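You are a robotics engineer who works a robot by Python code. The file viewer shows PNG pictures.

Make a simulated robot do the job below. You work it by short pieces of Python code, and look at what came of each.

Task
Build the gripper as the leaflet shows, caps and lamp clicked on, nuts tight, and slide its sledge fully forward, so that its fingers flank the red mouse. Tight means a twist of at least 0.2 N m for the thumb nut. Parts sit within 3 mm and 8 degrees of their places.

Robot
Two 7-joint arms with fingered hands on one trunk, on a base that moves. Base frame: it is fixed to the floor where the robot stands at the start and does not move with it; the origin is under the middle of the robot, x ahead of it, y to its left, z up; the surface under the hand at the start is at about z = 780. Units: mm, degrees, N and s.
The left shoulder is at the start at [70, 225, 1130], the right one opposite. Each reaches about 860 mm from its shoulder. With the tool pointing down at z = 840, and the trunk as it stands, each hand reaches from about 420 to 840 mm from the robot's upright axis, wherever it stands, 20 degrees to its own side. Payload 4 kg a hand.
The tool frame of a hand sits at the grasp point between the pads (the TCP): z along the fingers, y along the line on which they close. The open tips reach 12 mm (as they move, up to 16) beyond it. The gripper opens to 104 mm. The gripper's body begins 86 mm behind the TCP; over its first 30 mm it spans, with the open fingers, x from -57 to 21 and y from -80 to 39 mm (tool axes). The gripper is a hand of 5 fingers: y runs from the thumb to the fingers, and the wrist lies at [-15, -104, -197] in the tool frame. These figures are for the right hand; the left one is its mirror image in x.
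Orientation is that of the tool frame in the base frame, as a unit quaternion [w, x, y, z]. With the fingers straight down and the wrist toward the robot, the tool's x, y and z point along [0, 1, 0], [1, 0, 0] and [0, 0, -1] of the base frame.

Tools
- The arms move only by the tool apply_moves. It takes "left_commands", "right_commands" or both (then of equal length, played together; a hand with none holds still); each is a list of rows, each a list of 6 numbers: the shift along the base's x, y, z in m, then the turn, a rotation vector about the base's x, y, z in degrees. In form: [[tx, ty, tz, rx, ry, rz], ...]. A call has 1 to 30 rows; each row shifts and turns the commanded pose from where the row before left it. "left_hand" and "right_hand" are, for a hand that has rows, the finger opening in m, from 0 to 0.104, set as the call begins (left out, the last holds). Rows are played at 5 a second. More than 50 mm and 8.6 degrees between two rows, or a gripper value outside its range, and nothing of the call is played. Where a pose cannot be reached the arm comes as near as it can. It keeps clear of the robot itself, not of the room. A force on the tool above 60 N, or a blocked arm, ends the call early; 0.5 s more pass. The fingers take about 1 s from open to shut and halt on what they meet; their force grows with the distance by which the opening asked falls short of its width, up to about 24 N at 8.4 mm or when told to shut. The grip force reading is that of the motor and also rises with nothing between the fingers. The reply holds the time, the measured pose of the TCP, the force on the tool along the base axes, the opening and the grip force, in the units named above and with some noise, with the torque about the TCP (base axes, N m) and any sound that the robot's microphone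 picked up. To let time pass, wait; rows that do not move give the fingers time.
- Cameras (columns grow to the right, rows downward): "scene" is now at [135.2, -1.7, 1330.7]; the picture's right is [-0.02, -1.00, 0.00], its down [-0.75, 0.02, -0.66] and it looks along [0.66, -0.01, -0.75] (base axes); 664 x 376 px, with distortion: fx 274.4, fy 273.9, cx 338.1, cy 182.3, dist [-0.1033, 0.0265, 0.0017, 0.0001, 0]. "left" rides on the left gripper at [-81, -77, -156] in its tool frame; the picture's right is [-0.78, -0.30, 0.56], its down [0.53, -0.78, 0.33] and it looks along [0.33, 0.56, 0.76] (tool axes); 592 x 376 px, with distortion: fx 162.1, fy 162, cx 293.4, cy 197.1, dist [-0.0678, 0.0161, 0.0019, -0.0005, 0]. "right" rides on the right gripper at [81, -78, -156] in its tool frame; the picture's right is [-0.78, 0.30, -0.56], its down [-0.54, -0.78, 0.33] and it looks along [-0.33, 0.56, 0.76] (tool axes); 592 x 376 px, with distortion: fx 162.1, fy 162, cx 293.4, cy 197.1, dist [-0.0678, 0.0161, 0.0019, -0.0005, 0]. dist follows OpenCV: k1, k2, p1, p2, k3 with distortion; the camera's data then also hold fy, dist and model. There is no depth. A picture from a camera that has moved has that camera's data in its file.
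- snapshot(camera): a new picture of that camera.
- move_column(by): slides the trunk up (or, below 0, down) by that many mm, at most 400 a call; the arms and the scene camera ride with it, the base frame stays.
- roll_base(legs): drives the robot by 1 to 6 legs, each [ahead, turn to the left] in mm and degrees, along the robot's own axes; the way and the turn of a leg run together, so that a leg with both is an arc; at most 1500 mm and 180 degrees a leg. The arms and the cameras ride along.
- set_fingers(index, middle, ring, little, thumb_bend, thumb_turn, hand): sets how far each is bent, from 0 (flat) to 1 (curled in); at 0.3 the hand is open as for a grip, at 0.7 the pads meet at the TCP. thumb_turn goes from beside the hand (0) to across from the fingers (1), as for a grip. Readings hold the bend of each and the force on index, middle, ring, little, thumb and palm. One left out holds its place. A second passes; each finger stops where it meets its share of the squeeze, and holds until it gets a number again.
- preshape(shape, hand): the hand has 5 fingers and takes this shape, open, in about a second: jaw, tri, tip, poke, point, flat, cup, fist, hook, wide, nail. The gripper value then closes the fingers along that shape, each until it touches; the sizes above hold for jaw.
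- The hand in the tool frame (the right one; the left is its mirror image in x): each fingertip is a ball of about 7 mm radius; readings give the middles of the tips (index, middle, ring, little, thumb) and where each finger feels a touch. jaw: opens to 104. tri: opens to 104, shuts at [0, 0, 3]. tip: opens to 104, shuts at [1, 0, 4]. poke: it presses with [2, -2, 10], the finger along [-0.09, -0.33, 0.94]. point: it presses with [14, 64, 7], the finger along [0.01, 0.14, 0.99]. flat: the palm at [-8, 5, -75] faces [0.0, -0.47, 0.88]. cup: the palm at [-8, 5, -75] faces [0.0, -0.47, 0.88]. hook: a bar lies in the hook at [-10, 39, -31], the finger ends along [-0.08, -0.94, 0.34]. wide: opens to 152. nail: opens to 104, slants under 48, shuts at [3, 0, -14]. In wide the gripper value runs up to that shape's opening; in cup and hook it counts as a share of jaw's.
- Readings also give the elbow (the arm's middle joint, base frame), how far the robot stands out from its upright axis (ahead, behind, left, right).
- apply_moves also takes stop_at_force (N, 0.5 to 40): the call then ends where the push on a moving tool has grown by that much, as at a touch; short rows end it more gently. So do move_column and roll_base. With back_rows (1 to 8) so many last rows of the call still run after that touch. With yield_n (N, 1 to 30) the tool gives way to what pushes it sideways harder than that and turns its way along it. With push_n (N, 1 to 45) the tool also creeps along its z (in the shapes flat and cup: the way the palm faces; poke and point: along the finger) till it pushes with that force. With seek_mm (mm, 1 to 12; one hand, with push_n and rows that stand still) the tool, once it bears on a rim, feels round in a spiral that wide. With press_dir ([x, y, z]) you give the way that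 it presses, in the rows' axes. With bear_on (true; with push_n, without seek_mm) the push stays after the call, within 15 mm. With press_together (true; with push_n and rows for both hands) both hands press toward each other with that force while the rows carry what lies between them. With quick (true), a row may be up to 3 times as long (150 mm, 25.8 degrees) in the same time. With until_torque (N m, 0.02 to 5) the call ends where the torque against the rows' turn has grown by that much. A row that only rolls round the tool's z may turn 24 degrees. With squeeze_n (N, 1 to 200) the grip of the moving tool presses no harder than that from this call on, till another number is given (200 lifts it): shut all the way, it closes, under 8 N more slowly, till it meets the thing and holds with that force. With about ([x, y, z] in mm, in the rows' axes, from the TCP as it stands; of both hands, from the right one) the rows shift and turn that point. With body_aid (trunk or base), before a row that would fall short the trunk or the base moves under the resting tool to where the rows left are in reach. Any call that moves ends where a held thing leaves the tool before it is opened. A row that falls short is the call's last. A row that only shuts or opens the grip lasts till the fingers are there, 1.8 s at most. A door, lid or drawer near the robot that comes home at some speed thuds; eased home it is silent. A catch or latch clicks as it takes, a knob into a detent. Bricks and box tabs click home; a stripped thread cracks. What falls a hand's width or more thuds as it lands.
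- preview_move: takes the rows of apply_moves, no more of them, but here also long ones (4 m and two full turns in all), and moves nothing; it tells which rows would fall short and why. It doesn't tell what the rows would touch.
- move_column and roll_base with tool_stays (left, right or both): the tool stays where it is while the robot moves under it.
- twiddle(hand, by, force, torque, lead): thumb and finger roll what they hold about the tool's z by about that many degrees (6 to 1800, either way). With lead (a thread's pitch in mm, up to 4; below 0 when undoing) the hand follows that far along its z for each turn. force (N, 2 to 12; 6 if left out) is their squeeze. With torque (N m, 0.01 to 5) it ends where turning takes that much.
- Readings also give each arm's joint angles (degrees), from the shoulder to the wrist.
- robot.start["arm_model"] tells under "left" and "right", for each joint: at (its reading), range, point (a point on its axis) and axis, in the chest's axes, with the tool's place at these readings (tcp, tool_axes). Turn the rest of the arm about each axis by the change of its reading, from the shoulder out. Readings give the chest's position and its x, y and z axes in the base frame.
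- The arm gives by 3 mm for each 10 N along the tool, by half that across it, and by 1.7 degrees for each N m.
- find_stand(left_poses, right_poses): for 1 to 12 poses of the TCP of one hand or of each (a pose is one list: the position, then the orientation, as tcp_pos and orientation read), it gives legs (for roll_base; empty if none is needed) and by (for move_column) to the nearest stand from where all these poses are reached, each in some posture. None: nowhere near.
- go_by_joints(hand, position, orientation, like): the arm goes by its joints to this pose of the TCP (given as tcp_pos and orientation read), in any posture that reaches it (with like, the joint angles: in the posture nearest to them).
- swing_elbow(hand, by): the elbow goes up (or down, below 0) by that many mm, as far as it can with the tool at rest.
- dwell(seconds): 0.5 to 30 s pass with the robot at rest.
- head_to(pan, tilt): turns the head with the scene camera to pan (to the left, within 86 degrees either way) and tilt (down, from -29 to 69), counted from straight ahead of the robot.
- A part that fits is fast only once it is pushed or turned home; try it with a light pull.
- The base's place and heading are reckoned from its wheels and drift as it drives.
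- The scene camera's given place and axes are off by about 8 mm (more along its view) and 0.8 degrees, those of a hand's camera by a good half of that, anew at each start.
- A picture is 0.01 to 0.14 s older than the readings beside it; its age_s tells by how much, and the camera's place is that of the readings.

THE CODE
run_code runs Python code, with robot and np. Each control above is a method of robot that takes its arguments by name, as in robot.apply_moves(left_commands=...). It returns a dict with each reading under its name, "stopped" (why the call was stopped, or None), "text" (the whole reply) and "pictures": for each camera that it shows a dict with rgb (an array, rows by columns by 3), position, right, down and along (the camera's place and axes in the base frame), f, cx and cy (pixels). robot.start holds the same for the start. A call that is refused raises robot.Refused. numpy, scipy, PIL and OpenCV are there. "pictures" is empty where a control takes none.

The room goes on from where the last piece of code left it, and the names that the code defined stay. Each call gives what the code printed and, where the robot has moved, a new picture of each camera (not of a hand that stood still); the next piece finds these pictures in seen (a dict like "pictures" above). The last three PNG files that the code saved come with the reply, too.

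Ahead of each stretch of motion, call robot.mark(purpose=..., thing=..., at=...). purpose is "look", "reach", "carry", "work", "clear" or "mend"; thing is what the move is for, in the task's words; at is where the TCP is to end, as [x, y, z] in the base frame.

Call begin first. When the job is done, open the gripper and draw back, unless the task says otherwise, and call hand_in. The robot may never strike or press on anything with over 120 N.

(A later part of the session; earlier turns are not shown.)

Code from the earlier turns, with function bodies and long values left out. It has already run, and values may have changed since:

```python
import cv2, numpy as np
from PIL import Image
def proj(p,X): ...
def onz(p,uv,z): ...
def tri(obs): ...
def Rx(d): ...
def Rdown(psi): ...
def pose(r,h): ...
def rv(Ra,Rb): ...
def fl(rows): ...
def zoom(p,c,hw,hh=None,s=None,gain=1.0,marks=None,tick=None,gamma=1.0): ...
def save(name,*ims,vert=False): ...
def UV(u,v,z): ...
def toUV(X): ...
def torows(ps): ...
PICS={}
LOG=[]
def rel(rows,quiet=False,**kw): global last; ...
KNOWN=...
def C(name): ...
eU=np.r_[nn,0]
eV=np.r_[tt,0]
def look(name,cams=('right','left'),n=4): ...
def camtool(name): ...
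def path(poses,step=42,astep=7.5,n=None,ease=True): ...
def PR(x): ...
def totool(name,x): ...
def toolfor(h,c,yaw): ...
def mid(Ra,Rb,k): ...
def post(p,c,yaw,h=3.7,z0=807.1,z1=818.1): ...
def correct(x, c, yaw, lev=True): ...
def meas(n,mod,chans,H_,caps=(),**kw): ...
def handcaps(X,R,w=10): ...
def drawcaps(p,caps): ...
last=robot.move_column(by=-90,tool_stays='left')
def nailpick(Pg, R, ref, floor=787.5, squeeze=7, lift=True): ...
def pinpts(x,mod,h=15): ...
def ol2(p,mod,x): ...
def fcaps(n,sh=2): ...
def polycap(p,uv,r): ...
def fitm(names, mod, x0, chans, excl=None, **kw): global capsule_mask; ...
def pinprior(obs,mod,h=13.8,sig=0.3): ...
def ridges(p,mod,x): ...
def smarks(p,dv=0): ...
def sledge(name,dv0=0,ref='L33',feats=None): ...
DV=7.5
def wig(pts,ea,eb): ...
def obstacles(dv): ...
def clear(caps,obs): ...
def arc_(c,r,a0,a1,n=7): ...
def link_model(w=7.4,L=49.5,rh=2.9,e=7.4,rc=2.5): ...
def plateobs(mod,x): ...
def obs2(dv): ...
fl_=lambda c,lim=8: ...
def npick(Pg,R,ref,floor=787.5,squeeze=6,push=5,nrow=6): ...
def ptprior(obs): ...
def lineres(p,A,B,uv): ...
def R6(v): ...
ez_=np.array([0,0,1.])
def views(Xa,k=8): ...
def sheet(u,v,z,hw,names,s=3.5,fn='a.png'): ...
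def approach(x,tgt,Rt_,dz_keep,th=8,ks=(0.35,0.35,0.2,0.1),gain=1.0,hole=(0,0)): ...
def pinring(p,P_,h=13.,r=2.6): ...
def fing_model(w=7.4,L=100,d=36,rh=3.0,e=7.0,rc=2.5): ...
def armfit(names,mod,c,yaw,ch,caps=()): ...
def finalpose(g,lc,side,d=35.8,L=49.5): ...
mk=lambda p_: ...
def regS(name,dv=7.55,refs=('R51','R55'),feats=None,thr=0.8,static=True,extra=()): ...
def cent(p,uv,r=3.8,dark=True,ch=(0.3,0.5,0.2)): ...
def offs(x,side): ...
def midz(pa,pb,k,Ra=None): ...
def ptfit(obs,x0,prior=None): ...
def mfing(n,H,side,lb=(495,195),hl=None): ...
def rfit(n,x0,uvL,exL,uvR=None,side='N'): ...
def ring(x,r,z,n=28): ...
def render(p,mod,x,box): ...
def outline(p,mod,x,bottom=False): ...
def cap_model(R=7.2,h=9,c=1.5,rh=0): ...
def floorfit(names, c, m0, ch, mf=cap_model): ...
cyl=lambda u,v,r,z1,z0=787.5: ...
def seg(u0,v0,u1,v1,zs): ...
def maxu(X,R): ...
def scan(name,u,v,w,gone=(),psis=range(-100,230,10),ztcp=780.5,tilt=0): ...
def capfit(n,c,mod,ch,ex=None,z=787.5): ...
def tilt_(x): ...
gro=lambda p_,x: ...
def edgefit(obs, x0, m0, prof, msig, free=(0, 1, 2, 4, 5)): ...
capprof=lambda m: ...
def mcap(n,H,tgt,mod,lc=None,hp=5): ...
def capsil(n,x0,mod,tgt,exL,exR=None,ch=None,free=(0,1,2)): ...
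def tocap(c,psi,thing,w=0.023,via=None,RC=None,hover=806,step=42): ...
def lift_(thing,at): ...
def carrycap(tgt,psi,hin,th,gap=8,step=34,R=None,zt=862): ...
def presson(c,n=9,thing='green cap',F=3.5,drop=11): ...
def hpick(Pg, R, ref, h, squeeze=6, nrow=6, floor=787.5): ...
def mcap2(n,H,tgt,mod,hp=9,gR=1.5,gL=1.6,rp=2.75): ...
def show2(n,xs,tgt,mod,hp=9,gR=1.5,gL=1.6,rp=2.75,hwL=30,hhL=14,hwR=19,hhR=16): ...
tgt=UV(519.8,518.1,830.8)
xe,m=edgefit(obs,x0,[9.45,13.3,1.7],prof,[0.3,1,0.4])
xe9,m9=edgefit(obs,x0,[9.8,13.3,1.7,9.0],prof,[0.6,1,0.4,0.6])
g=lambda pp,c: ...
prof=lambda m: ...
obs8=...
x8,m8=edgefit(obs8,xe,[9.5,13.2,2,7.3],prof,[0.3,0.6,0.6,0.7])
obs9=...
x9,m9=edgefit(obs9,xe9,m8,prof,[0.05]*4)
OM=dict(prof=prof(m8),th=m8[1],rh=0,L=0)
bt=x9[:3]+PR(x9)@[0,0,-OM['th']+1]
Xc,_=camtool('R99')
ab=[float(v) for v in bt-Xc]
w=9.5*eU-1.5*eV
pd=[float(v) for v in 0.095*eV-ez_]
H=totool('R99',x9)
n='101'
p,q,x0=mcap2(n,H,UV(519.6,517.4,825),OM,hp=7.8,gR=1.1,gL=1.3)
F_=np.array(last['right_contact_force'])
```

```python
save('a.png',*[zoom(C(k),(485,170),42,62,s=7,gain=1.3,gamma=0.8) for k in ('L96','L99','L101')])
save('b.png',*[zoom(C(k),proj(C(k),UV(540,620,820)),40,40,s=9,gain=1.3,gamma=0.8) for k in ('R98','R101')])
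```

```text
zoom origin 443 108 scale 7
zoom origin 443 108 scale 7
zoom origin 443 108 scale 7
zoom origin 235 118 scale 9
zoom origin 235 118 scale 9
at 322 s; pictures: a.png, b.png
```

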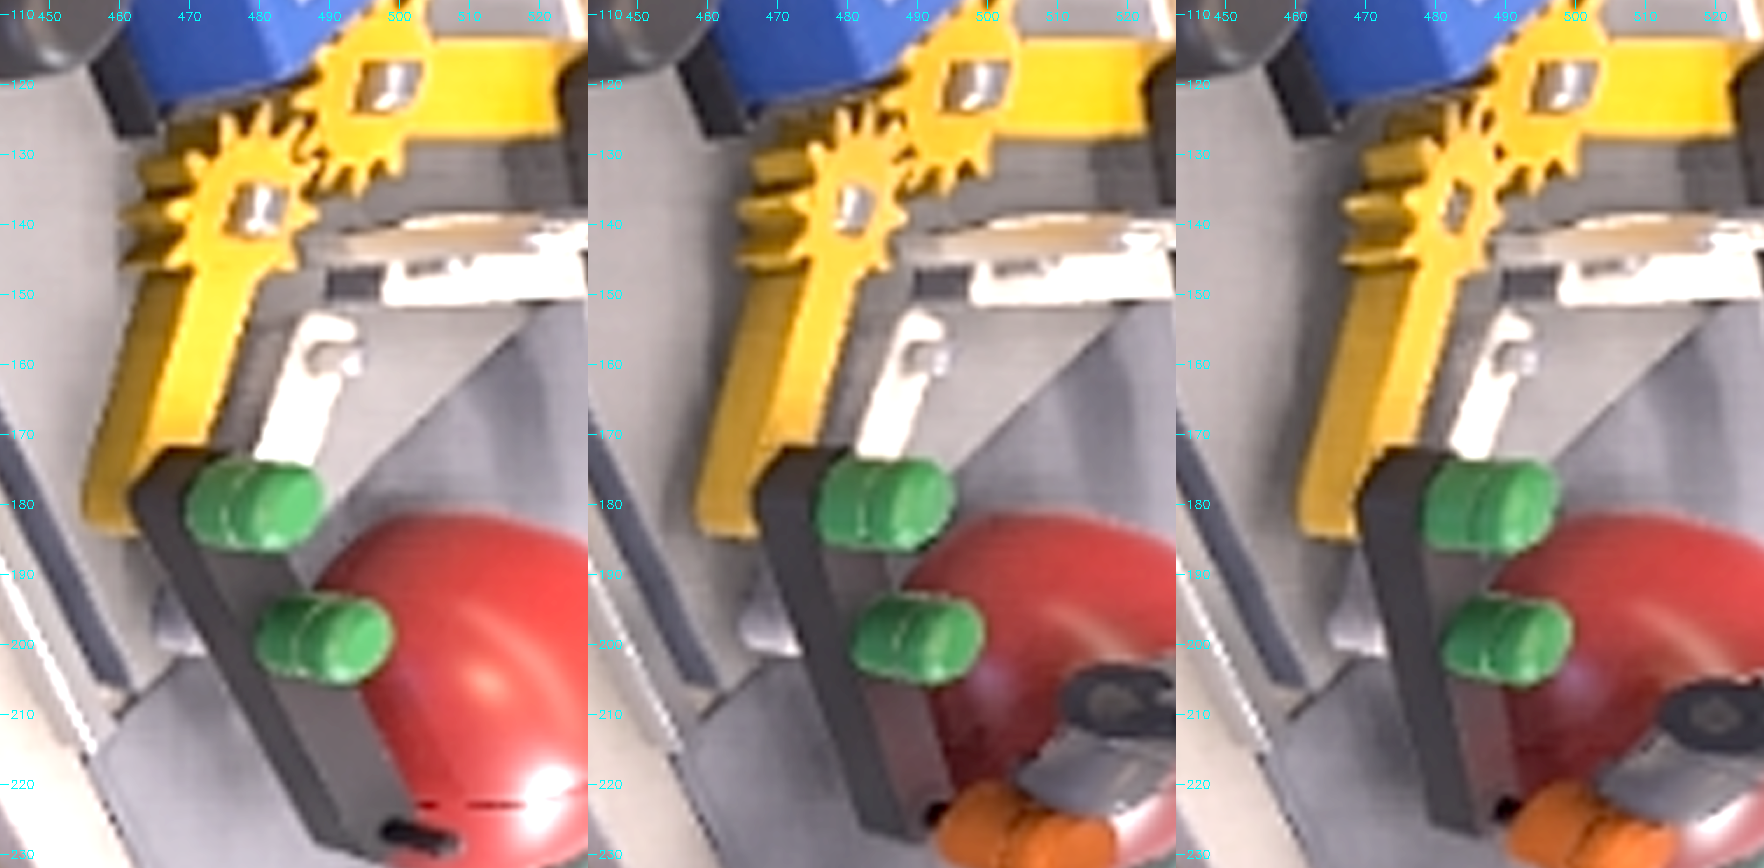

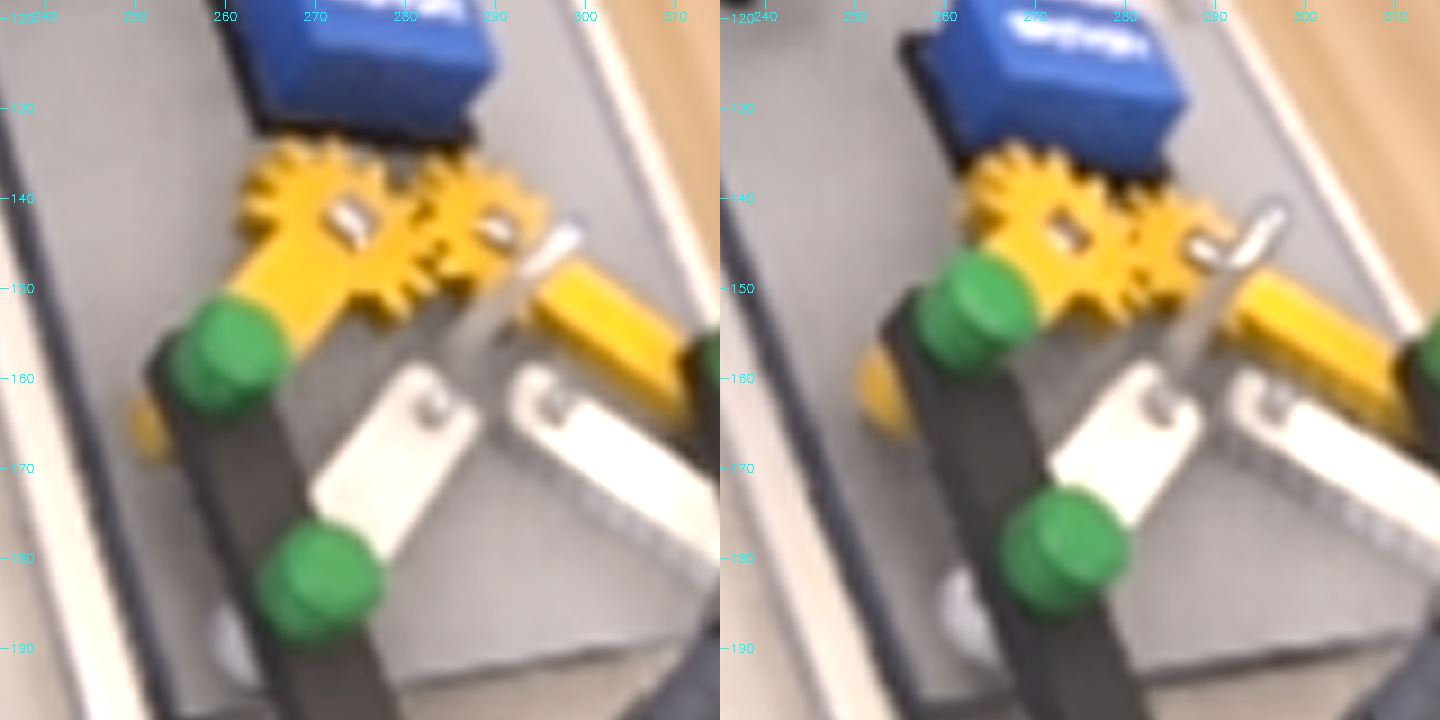

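```python
robot.mark(purpose='mend',thing='orange cap',at=[float(v) for v in pose(last,'right')[0]+[0,0,8]])
d=8.2*ez_+1.0*eV; w=-3.5*eU
rel([[*[float(a) for a in d*k],*[float(a) for a in w*k]] for k in (0.2,0.3,0.3,0.2)],about=ab)
n='102'; p,q,x0=mcap2(n,H,tgt,OM,hp=7.8,gR=1.1,gL=1.3)
save('c.png',*[zoom(C(k),(485,170),42,68,s=6,gain=1.3,gamma=0.8) for k in ('L96','L102')])
print(last['left_gripper_width'],pose(last,'left'),last['left_joint angles'],last['left_elbow'],last['left_fingertips'])
```

```text
t 323.1 stop: None | X [674.4 293.2 823.5] uv [521.8 518.1] psi 25.5 z [0.056 0.092] F [0.0, 0.4, -0.2] T [-0.01, -0.02, 0.04] w 13.8 g 6.4
   tips [3.0, 14.0, -14.3] [2.7, -15.9, -14.4] ff [6.8, 0.0, 0.0, 0.0, 7.0, 0.0] q [52.3, 37.7, -65.8, 120.7, 37.0, -70.7, 46.3] el [454.0, -60.7, 945.9]
   >> right_touch: [[1.6, 9.3, -9.8], -, -, -, [2.3, -10.1, -12.6]]
reg L102 n 40 inl 36 med 0.11 d [ 0.14 -0.14  1.03  0.01 -0.04  0.04]
reg R102 n 9 inl 9 med 0.31 d [ 0.04 -0.63  0.03  0.06  0.01 -0.06]
   err [0.31 0.37 0.35 0.33 0.07 0.2  0.36 0.14 0.29]
bottom minus pin [-0.72 -0.28 -3.01] tilt [ 0.6 -1.1]
zoom origin 276 213 scale 21
zoom origin 276 213 scale 21
zoom origin 474 215 scale 18
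zoom origin 474 215 scale 18
zoom origin 443 102 scale 6
zoom origin 443 102 scale 6
103.7 (array([557.1, 557.8, 797.8]), array([[-0.85381791,  0.50298529, -0.13416699],
       [ 0.3768297 ,  0.41936329, -0.82591393],
       [-0.35915784, -0.75573821, -0.54759968]])) [-8.4, 78.5, -15.5, 134.9, 71.5, -55.7, 112.4] [318.8, 913.0, 1032.0] [[-5.4, 58.2, 3.5], [11.3, 58.5, 4.0], [28.2, 60.1, -0.2], [42.8, 57.6, -19.6], [-0.3, -59.2, 1.8]]
at 323 s; pictures: scene, right, a.png, b.png, c.png
```

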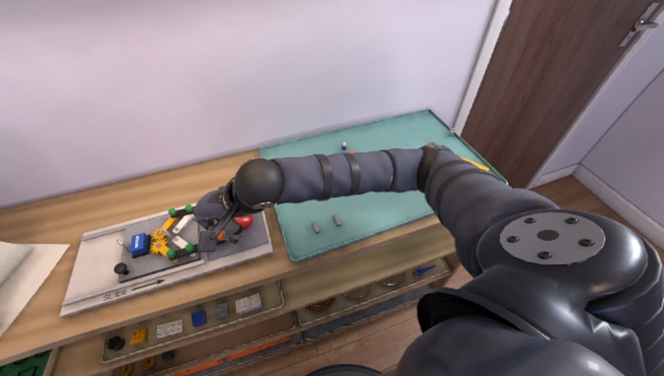

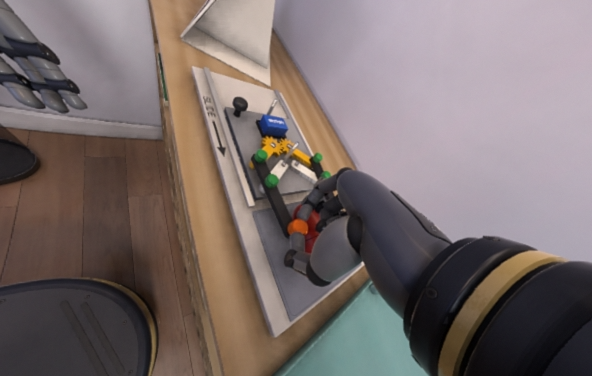

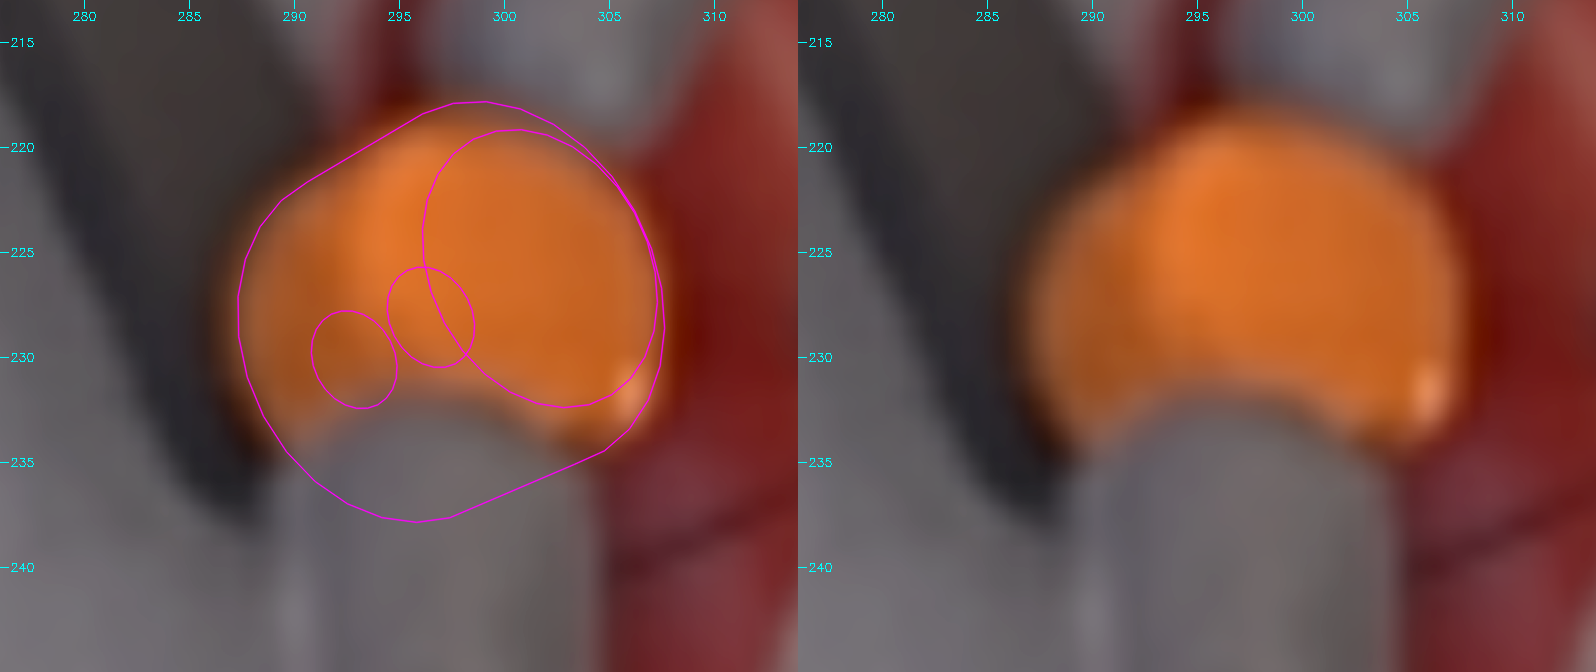

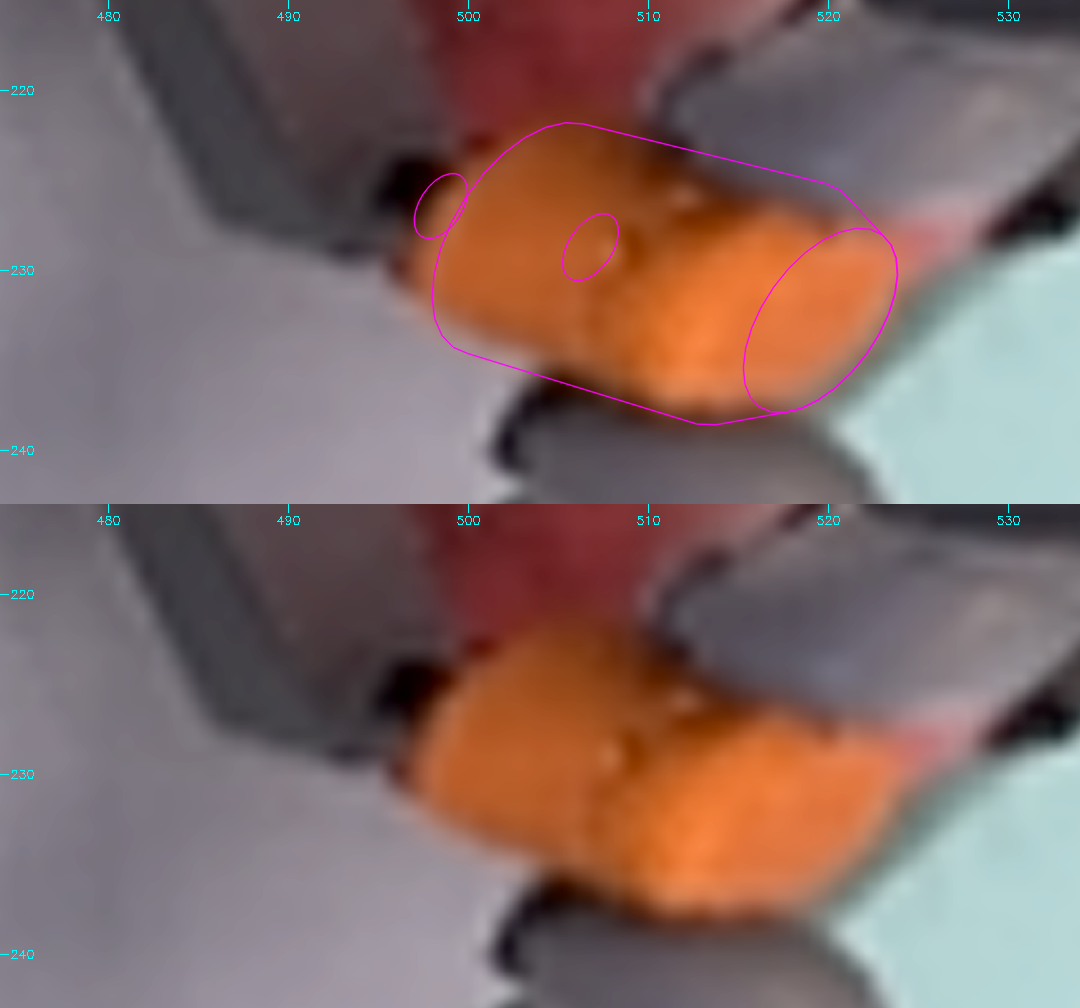

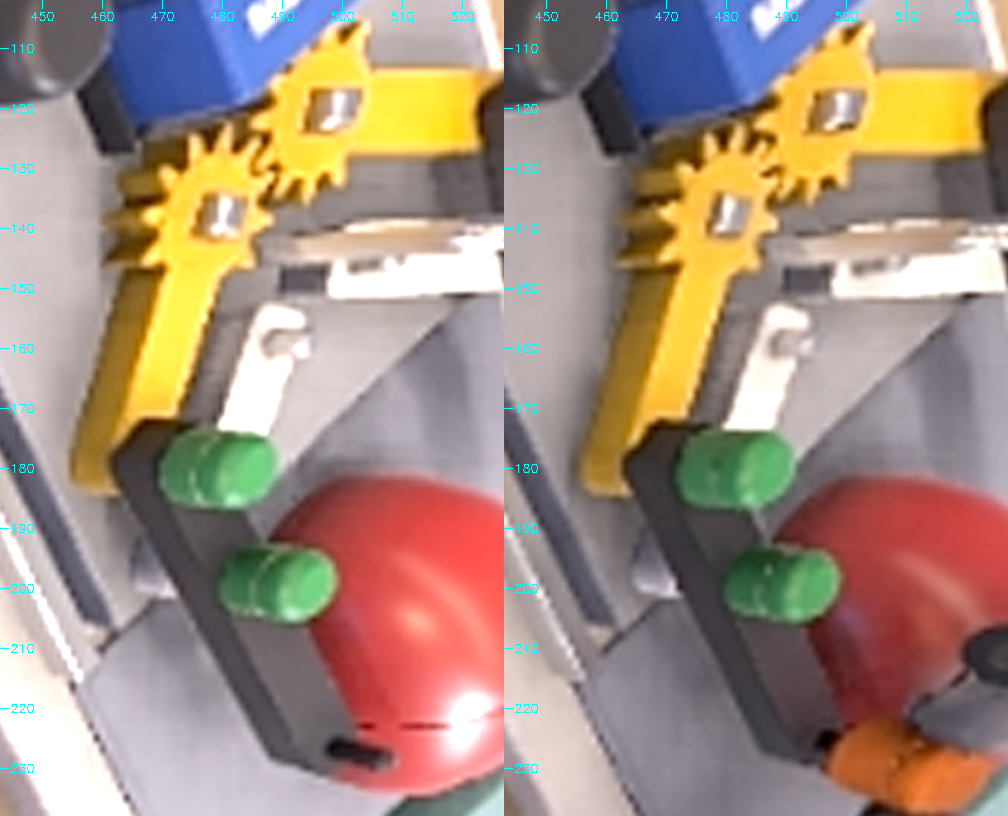

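```python
XL0,RL0=pose(last,'left'); LOBS=(XL0.copy(),RL0.copy(),list(last['left_joint angles']))
def rowsL(poses,step=42,astep=7.5):
    ps=path([pose(last,'left')]+[(np.array(X,float),R) for X,R in poses],step,astep); return ps,torows(ps)
def stL():
    X,R=pose(last,'left'); print('t',last['time'],'stop:',last['stopped'],'| L',X,'uv',np.round(toUV(X),1),'F',last['left_contact_force'],'T',last['left_ft_torque'],'ff',last['left_finger forces'],'q',last['left_joint angles'],'el',last['left_elbow'],'tips',last['left_fingertips'])
    print('   R',last['right_tcp_pos'],last['right_contact_force'])
    for l in last['text'].split('\n'):
        k=l.split(':')[0]
        if k not in KNOWN or 'sound' in k: print('   >>',l)
PK=np.array([-2,-2,10.])
def pokepose(P_,psi,lean=-19.3):
    R=Rdown(psi)@Rx(lean); return P_-R@PK,R
for ps_ in (-75,-60,-45):
    Xh,RL=pokepose(UV(511.3,617.2,835.5+12),ps_)
    way=[(XL0+[5,0,60],mid(RL0,RL,0.25)),(Xh+[0,0,45]+(XL0-Xh)*[0.45,0.45,0],mid(RL0,RL,0.75)),(Xh+[0,0,18]+(XL0-Xh)*[0.07,0.07,0],RL),(Xh,RL)]
    ps,rows=rowsL(way); print(ps_,len(rows),np.round(rv(RL0,RL)),robot.preview_move(left_commands=rows)['text'][:700])
    print('  cam',np.round(toUV(Xh+RL@[-81,-77,-156])),'wrist',np.round(toUV(Xh+RL@[15,-104,-197])))
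X_,R_=pose(last,'right'); print('right cam',np.round(toUV(X_+R_@[81,-78,-156])),'wrist',np.round(toUV(X_+R_@[-15,-104,-197])),'knuckle',np.round(toUV(X_+R_@[6,36,-42])),np.round(toUV(X_+R_@[24,45,-90])))
```

```text
-75 21 [  15.  -88. -104.] every row is in reach
left fingertips at the last pose, as now bent (base frame): [[710.0, 336.0, 874.0], [727.0, 340.0, 873.0], [743.0, 344.0, 877.0], [755.0, 357.0, 894.0], [687.0, 445.0, 836.0]]
  cam [373. 672. 979.] wrist [ 428.  760. 1009.]
-60 20 [ 25. -82. -92.] every row is in reach
left fingertips at the last pose, as now bent (base frame): [[724.0, 341.0, 874.0], [739.0, 348.0, 873.0], [753.0, 357.0, 878.0], [762.0, 373.0, 894.0], [673.0, 440.0, 836.0]]
  cam [364. 634. 979.] wrist [ 393.  733. 1009.]
-45 18 [ 34. -75. -80.] every row is in reach
left fingertips at the last pose, as now bent (base frame): [[735.0, 349.0, 874.0], [748.0, 360.0, 873.0], [760.0, 372.0, 877.0], [764.0, 389.0, 894.0], [661.0, 431.0, 836.0]]
  cam [364. 595. 979.] wrist [ 367.  699. 1009.]
right cam [407. 500. 976.] wrist [ 458.  412. 1009.] knuckle [541. 544. 869.] [533. 558. 918.]
at 323 s; pictures: scene
```

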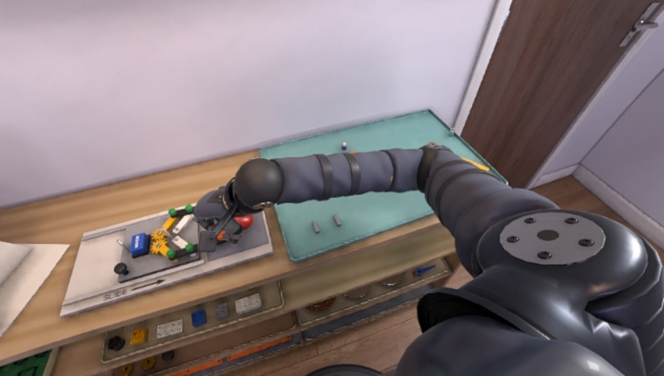

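```python
Pc=UV(511.3,617.2,835.5)
Xh,RL=pokepose(Pc+[0,0,13],-60)
robot.mark(purpose='reach',thing='green cap on the near black finger (hold it down)',at=[float(v) for v in Xh-[0,0,14]])
last=robot.preshape(shape='poke',hand='left'); LOG.append(last); stL()
way=[(XL0+[5,0,60],mid(RL0,RL,0.25)),(Xh+[0,0,45]+(XL0-Xh)*[0.45,0.45,0],mid(RL0,RL,0.75)),(Xh+[0,0,18]+(XL0-Xh)*[0.07,0.07,0],RL),(Xh,RL)]
ps,rows=rowsL(way)
last=robot.apply_moves(left_commands=rows); LOG.append(last); stL()
n='103'; p,q=look(n); p=regS('R'+n,DV+0.1)
XL,RLm=pose(last,'left'); tipL=XL+RLm@np.array(last['left_fingertips'][0]); print('index tip',np.round(toUV(tipL),1))
save('a.png',zoom(p,proj(p,Pc+[0,0,10]),40,34,gain=1.3,marks=[proj(p,tipL),proj(p,Pc)]),zoom(q,proj(q,Pc+[0,0,10]),40,34,gain=1.3,marks=[proj(q,tipL),proj(q,Pc)]))
save('b.png',zoom(q,proj(q,tgt),30,24,gain=1.5,gamma=0.8))
```

```text
t 324.7 stop: None | L [557.  557.7 798. ] uv [316.4 721.9 798. ] F [1.2, 0.2, -0.1] T [0.0, 0.01, 0.01] ff [0.0, 0.0, 0.0, 0.0, 0.0, 0.1] q [-8.4, 78.5, -15.4, 134.9, 71.5, -55.7, 112.5] el [318.8, 913.0, 1032.0] tips [[-1.0, 7.7, 5.2], [9.8, -3.3, -45.0], [24.6, -5.4, -52.8], [38.3, -8.0, -57.8], [-11.1, 1.2, -38.7]]
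   R [674.4, 293.2, 823.6] [-0.3, -1.0, -0.1]
   >> right_touch: [[3.0, 9.3, -11.2], -, -, -, [1.8, -10.1, -12.5]]
t 329.3 stop: None | L [699.6 393.3 856.5] uv [508.9 620.6 856.5] F [0.2, 0.3, -0.2] T [-0.02, -0.01, -0.01] ff [0.0, 0.1, 0.0, 0.0, 0.0, 0.0] q [-66.9, 139.9, 41.5, 117.3, -10.5, -11.3, 110.2] el [542.5, 774.4, 1195.3] tips [[-2.8, 1.2, 2.7], [9.6, -3.4, -46.9], [25.2, -6.6, -55.2], [37.2, -9.0, -62.5], [-5.9, -3.8, -41.2]]
   R [674.4, 293.4, 823.4] [0.0, -1.0, 0.6]
   >> right_touch: [[3.0, 9.0, -11.1], -, -, -, [2.1, -10.2, -13.2]]
reg R103 n 8 inl 6 med 0.27 d [ 0.15 -0.56  0.15  0.05 -0.01 -0.05]
   err [0.65 0.56 0.16 0.22 0.34 0.18 0.16 0.32]
index tip [508.8 617.1 854.3]
zoom origin 225 114 scale 8
zoom origin 263 196 scale 8
zoom origin 313 149 scale 11
at 329 s; pictures: scene, left, a.png, b.png
```

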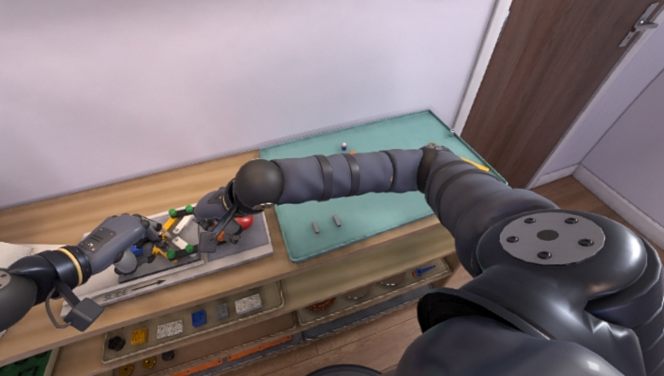

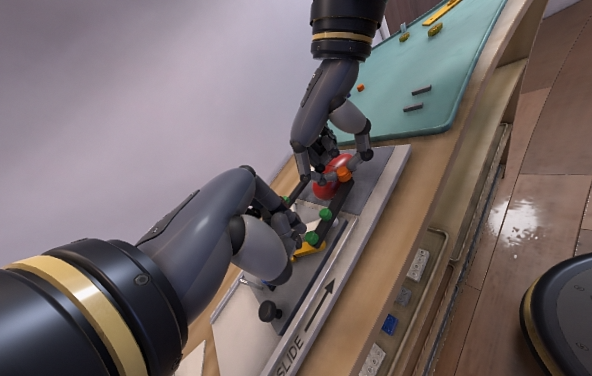

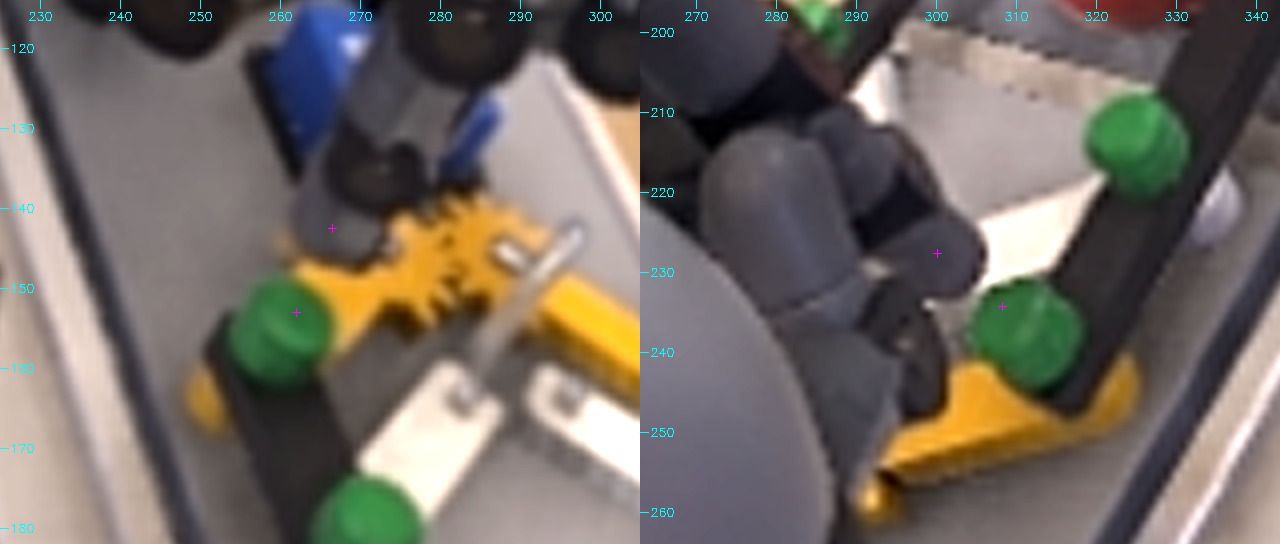

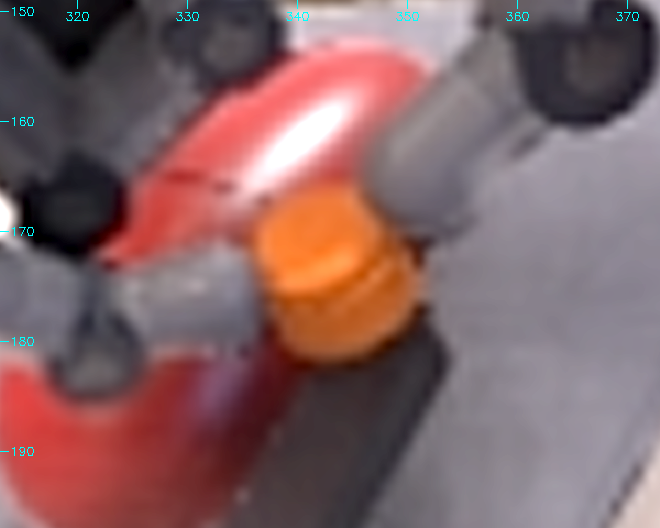

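```python
dL=onz(q,(309.3,235.7),835.5)-onz(q,(300.3,227.7),tipL[2]); dR=onz(p,(260.7,153.3),835.5)-onz(p,(267.5,141.3),tipL[2])
print('L',np.round([dL@eU,dL@eV],1),'R',np.round([dR@eU,dR@eV],1))
B_,e1=tri([(p,(267.5,141.3)),(q,(300.3,227.7))]); C_,e2=tri([(p,(260.7,153.3)),(q,(309.3,235.7))]); print(toUV(B_),e1,toUV(C_),e2)
```

```text
L [0. 1.] R [-1.5 -2.3]
[508.87770095 617.33384826 855.18116673] [array([-0.7,  0.5]), array([-0.8, -0.3])] [510.3657265  618.00889528 833.72993418] [array([-0.1,  0.1]), array([-0.1, -0. ])]
at 329 s; pictures: none, as the robot has not moved
```

```python
def relL(rows,**kw):
    global last
    rows=[[r[0]/1000,r[1]/1000,r[2]/1000,*(r[3:] if len(r)>3 else (0,0,0))] for r in rows]
    last=robot.apply_moves(left_commands=fl(rows),**kw); LOG.append(last); stL(); return last
c_=1.4*eU+0.5*eV
relL([R6(c_*0.6-4*ez_),R6(c_*0.4-4*ez_),R6(-3*ez_)]+[R6(-2*ez_)]*4,stop_at_force=2.5)
robot.mark(purpose='work',thing='green cap on the near black finger (hold it down)',at=[float(v) for v in pose(last,'left')[0]-[0,0,2]])
relL([[0]*6]*5,push_n=10,press_dir=[0,0,-1],bear_on=True)
n='104'; p,q=look(n); p=regS('R'+n,DV+0.1)
save('a.png',zoom(p,proj(p,Pc),40,34,gain=1.3,marks=[proj(p,Pc)]),zoom(q,proj(q,Pc),40,34,gain=1.3,marks=[proj(q,Pc)]))
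save('b.png',zoom(q,proj(q,tgt),20,18,gain=1.5,gamma=0.8),zoom(p,proj(p,tgt),20,18,gain=1.5,gamma=0.8))
```

```text
t 331.4 stop: stopped in row 7 (left hand): the force on the tool changed by as much as was asked; the commanded pose now lies on the row's line, as far along as the tool got | L [702.8 392.  842. ] uv [512.4 620.5 842. ] F [-0.2, -0.3, 1.0] T [0.03, 0.0, -0.02] ff [0.6, 0.0, 0.0, 0.0, 0.1, 0.0] q [-66.1, 143.0, 37.6, 116.1, -28.3, -12.8, 129.3] el [550.3, 760.2, 1199.4] tips [[-1.8, 0.2, 2.6], [9.6, -3.4, -46.9], [25.2, -6.6, -55.2], [37.2, -9.0, -62.5], [-5.9, -3.8, -41.2]]
   R [674.3, 293.7, 823.8] [0.4, -0.6, 0.7]
   >> left_touch: [[-1.4, -1.8, 9.3], -, -, -, -]
   >> right_touch: [[3.4, 9.0, -11.1], -, -, -, [2.0, -9.6, -12.5]]
   >> stopped in row 7 (left hand): the force on the tool changed by as much as was asked; the commanded pose now lies on the row's line, as far along as the tool got
t 332.9 stop: None | L [702.3 391.7 841. ] uv [512.  620.1 841. ] F [-0.5, 1.1, 10.7] T [-0.07, 0.01, 0.0] ff [9.8, 0.0, 0.1, 0.0, 0.0, 0.0] q [-67.0, 142.6, 38.1, 115.8, -28.7, -13.1, 129.0] el [548.5, 760.9, 1193.1] tips [[-1.8, 0.2, 2.6], [9.6, -3.4, -46.9], [25.2, -6.6, -55.2], [37.2, -9.0, -62.5], [-6.0, -4.4, -40.9]]
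   R [674.2, 292.8, 824.8] [0.5, 0.0, 1.6]
   >> left_still pressing with: 10
   >> left_touch: [[-4.0, 3.0, 10.3], -, -, -, -]
   >> right_touch: [[3.2, 8.8, -11.3], -, -, -, [2.3, -10.4, -13.0]]
reg R104 n 8 inl 8 med 0.27 d [ 0.07  0.15 -0.57  0.02  0.01 -0.01]
   err [0.46 0.34 0.16 0.06 0.28 0.21 0.35 0.27]
zoom origin 222 120 scale 8
zoom origin 263 193 scale 8
zoom origin 321 147 scale 17
zoom origin 276 210 scale 17
at 333 s; pictures: scene, left, a.png, b.png
```

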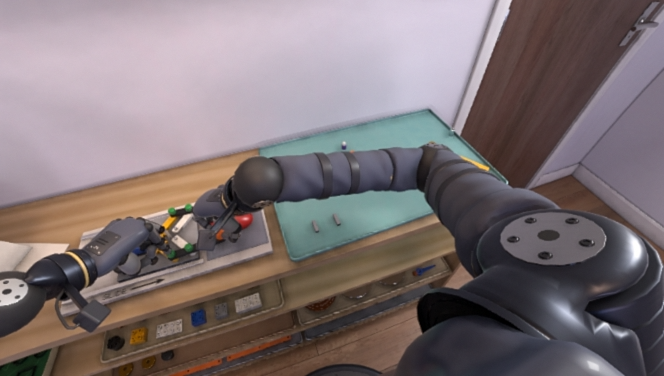

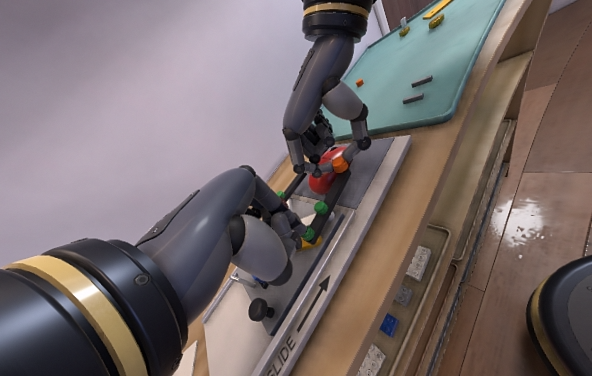

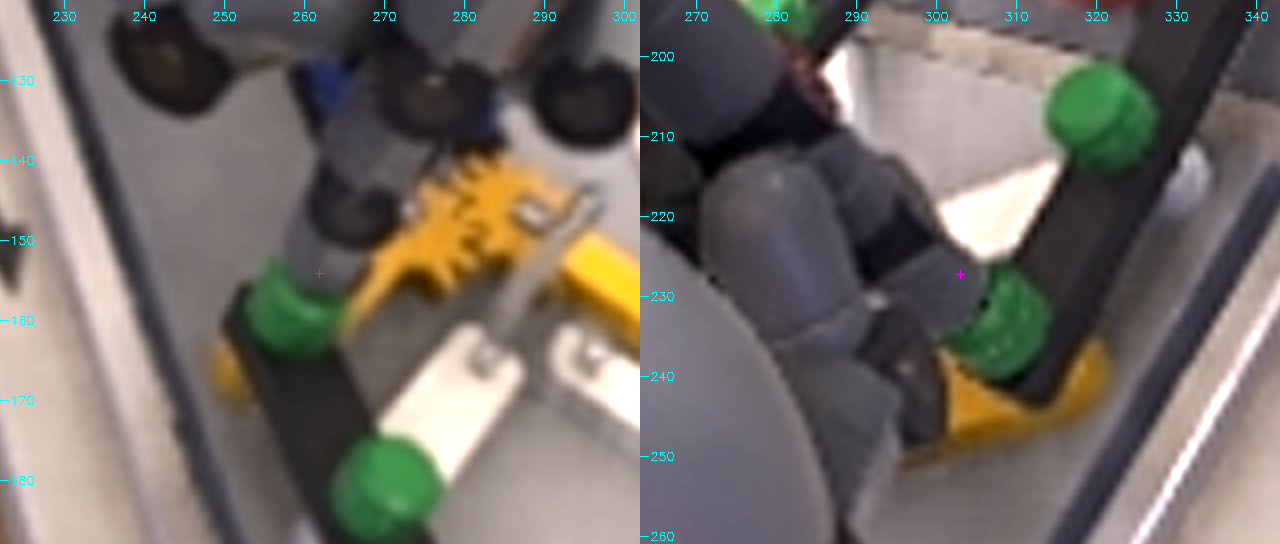

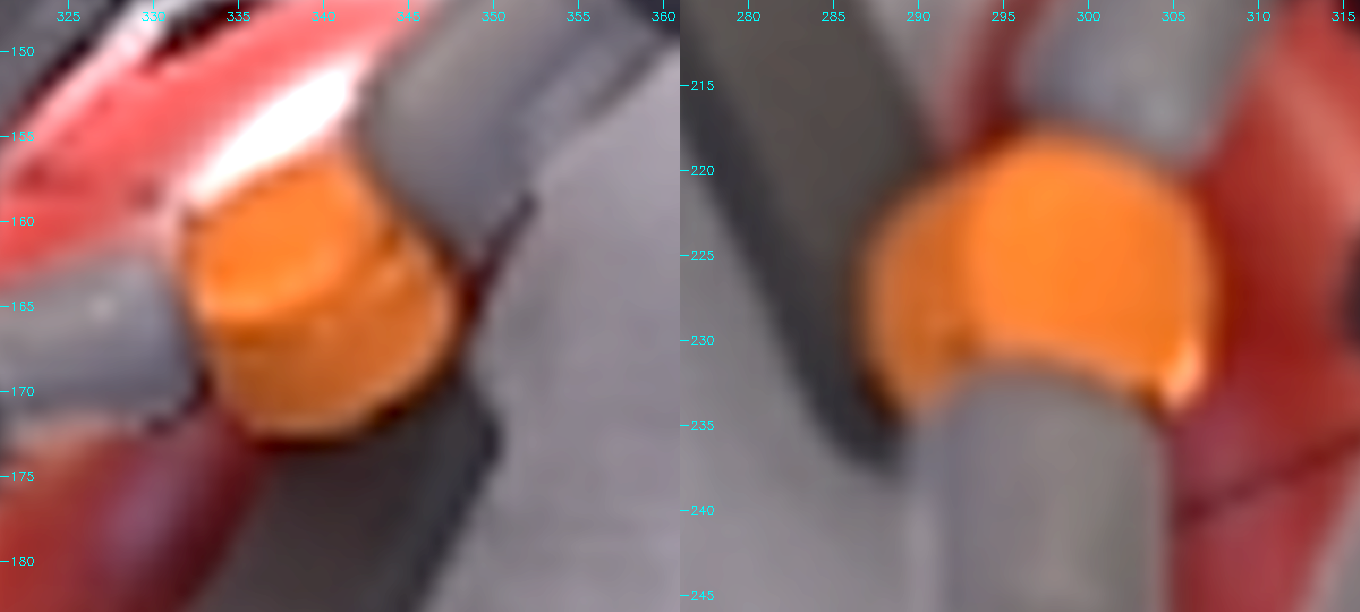

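```python
robot.mark(purpose='work',thing='orange cap',at=[float(v) for v in pose(last,'right')[0]-[0,0,5]])
rel([[0]*6]*7,push_n=5,press_dir=[0,0,-1])
print('L F',last['left_contact_force'],last['left_tcp_pos'])
n='105'; p,q=look(n); p=regS('R'+n,DV+0.1)
save('b.png',zoom(q,proj(q,tgt),20,18,gain=1.5,gamma=0.8),zoom(p,proj(p,tgt),20,18,gain=1.5,gamma=0.8))
```

```text
t 334.5 stop: None | X [674.4 294.2 822.8] uv [521.5 519.1] psi 25.4 z [0.059 0.093] F [-1.1, 0.4, 3.2] T [0.03, 0.02, -0.03] w 13.7 g 6.2
   tips [3.9, 14.3, -13.5] [4.0, -15.1, -15.1] ff [7.0, 0.0, 0.0, 0.0, 7.4, 0.0] q [52.5, 37.6, -65.6, 120.8, 37.1, -70.9, 46.3] el [454.2, -62.1, 941.2]
   >> left_still pressing with: 10
   >> left_touch: [[-3.6, 2.9, 10.1], -, -, -, -]
   >> right_touch: [[3.2, 9.1, -11.3], -, -, -, [1.7, -9.9, -12.8]]
L F [-1.1, 3.1, 10.8] [702.0, 392.8, 839.6]
reg R105 n 8 inl 6 med 0.25 d [ 0.81  0.18 -0.54  0.01 -0.02 -0.04]
   err [0.66 0.55 0.16 0.07 0.27 0.07 0.36 0.23]
zoom origin 319 146 scale 17
zoom origin 277 210 scale 17
at 335 s; pictures: scene, b.png
```

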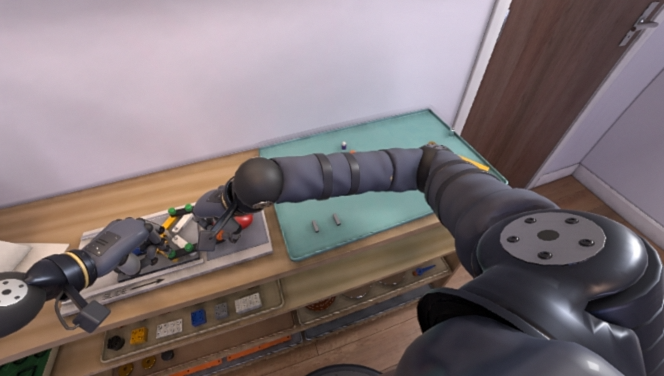

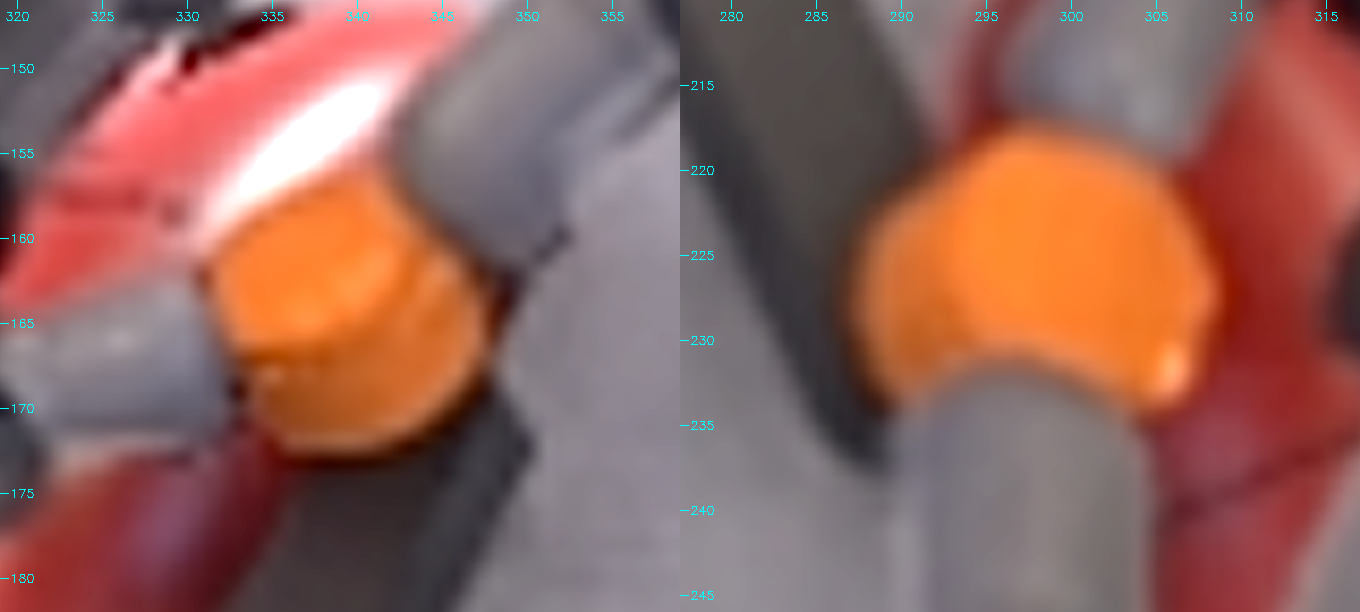

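```python
ims=[]
for nme,P_ in [('R81',UV(612,518,828)),('R82',UV(612,518,828)),('R80',UV(612,518,828)),('R87',UV(612,518,828)),('R86',UV(612,518,828)),('R95',UV(520,518,828)),('L96',UV(612,518,828)),('L96',UV(520,518,828))]:
    p_=C(nme); im=zoom(p_,proj(p_,P_),14,14,s=14,gain=2.5,gamma=0.7); cv2.putText(im,nme,(300,380),0,0.7,(0,0,255),2); ims.append(im)
save('a.png',np.hstack(ims[:4]),np.hstack(ims[4:]),vert=True)
print([k for k in PICS if k[0]=='L'][:40])
save('b.png',*[np.array(Image.fromarray(C(k)['rgb'])) for k in ('R66','R70','R73')])
```

```text
zoom origin 300 274 scale 14
zoom origin 300 274 scale 14
zoom origin 295 273 scale 14
zoom origin 312 312 scale 14
zoom origin 309 310 scale 14
zoom origin 309 297 scale 14
zoom origin 542 168 scale 14
zoom origin 490 214 scale 14
['L0', 'L1a', 'L1', 'L2', 'L3', 'L4', 'L5', 'L6', 'L9', 'L10', 'L11', 'L12', 'L13', 'L20', 'L21', 'L22', 'L23', 'L24', 'L25', 'L26', 'L27', 'L30', 'L31', 'L32', 'L33', 'L34', 'L35', 'L36', 'L37', 'L38', 'L39', 'L40', 'L43', 'L44', 'L45', 'L46', 'L47', 'L48', 'L49', 'L51']
at 335 s; pictures: a.png, b.png
```

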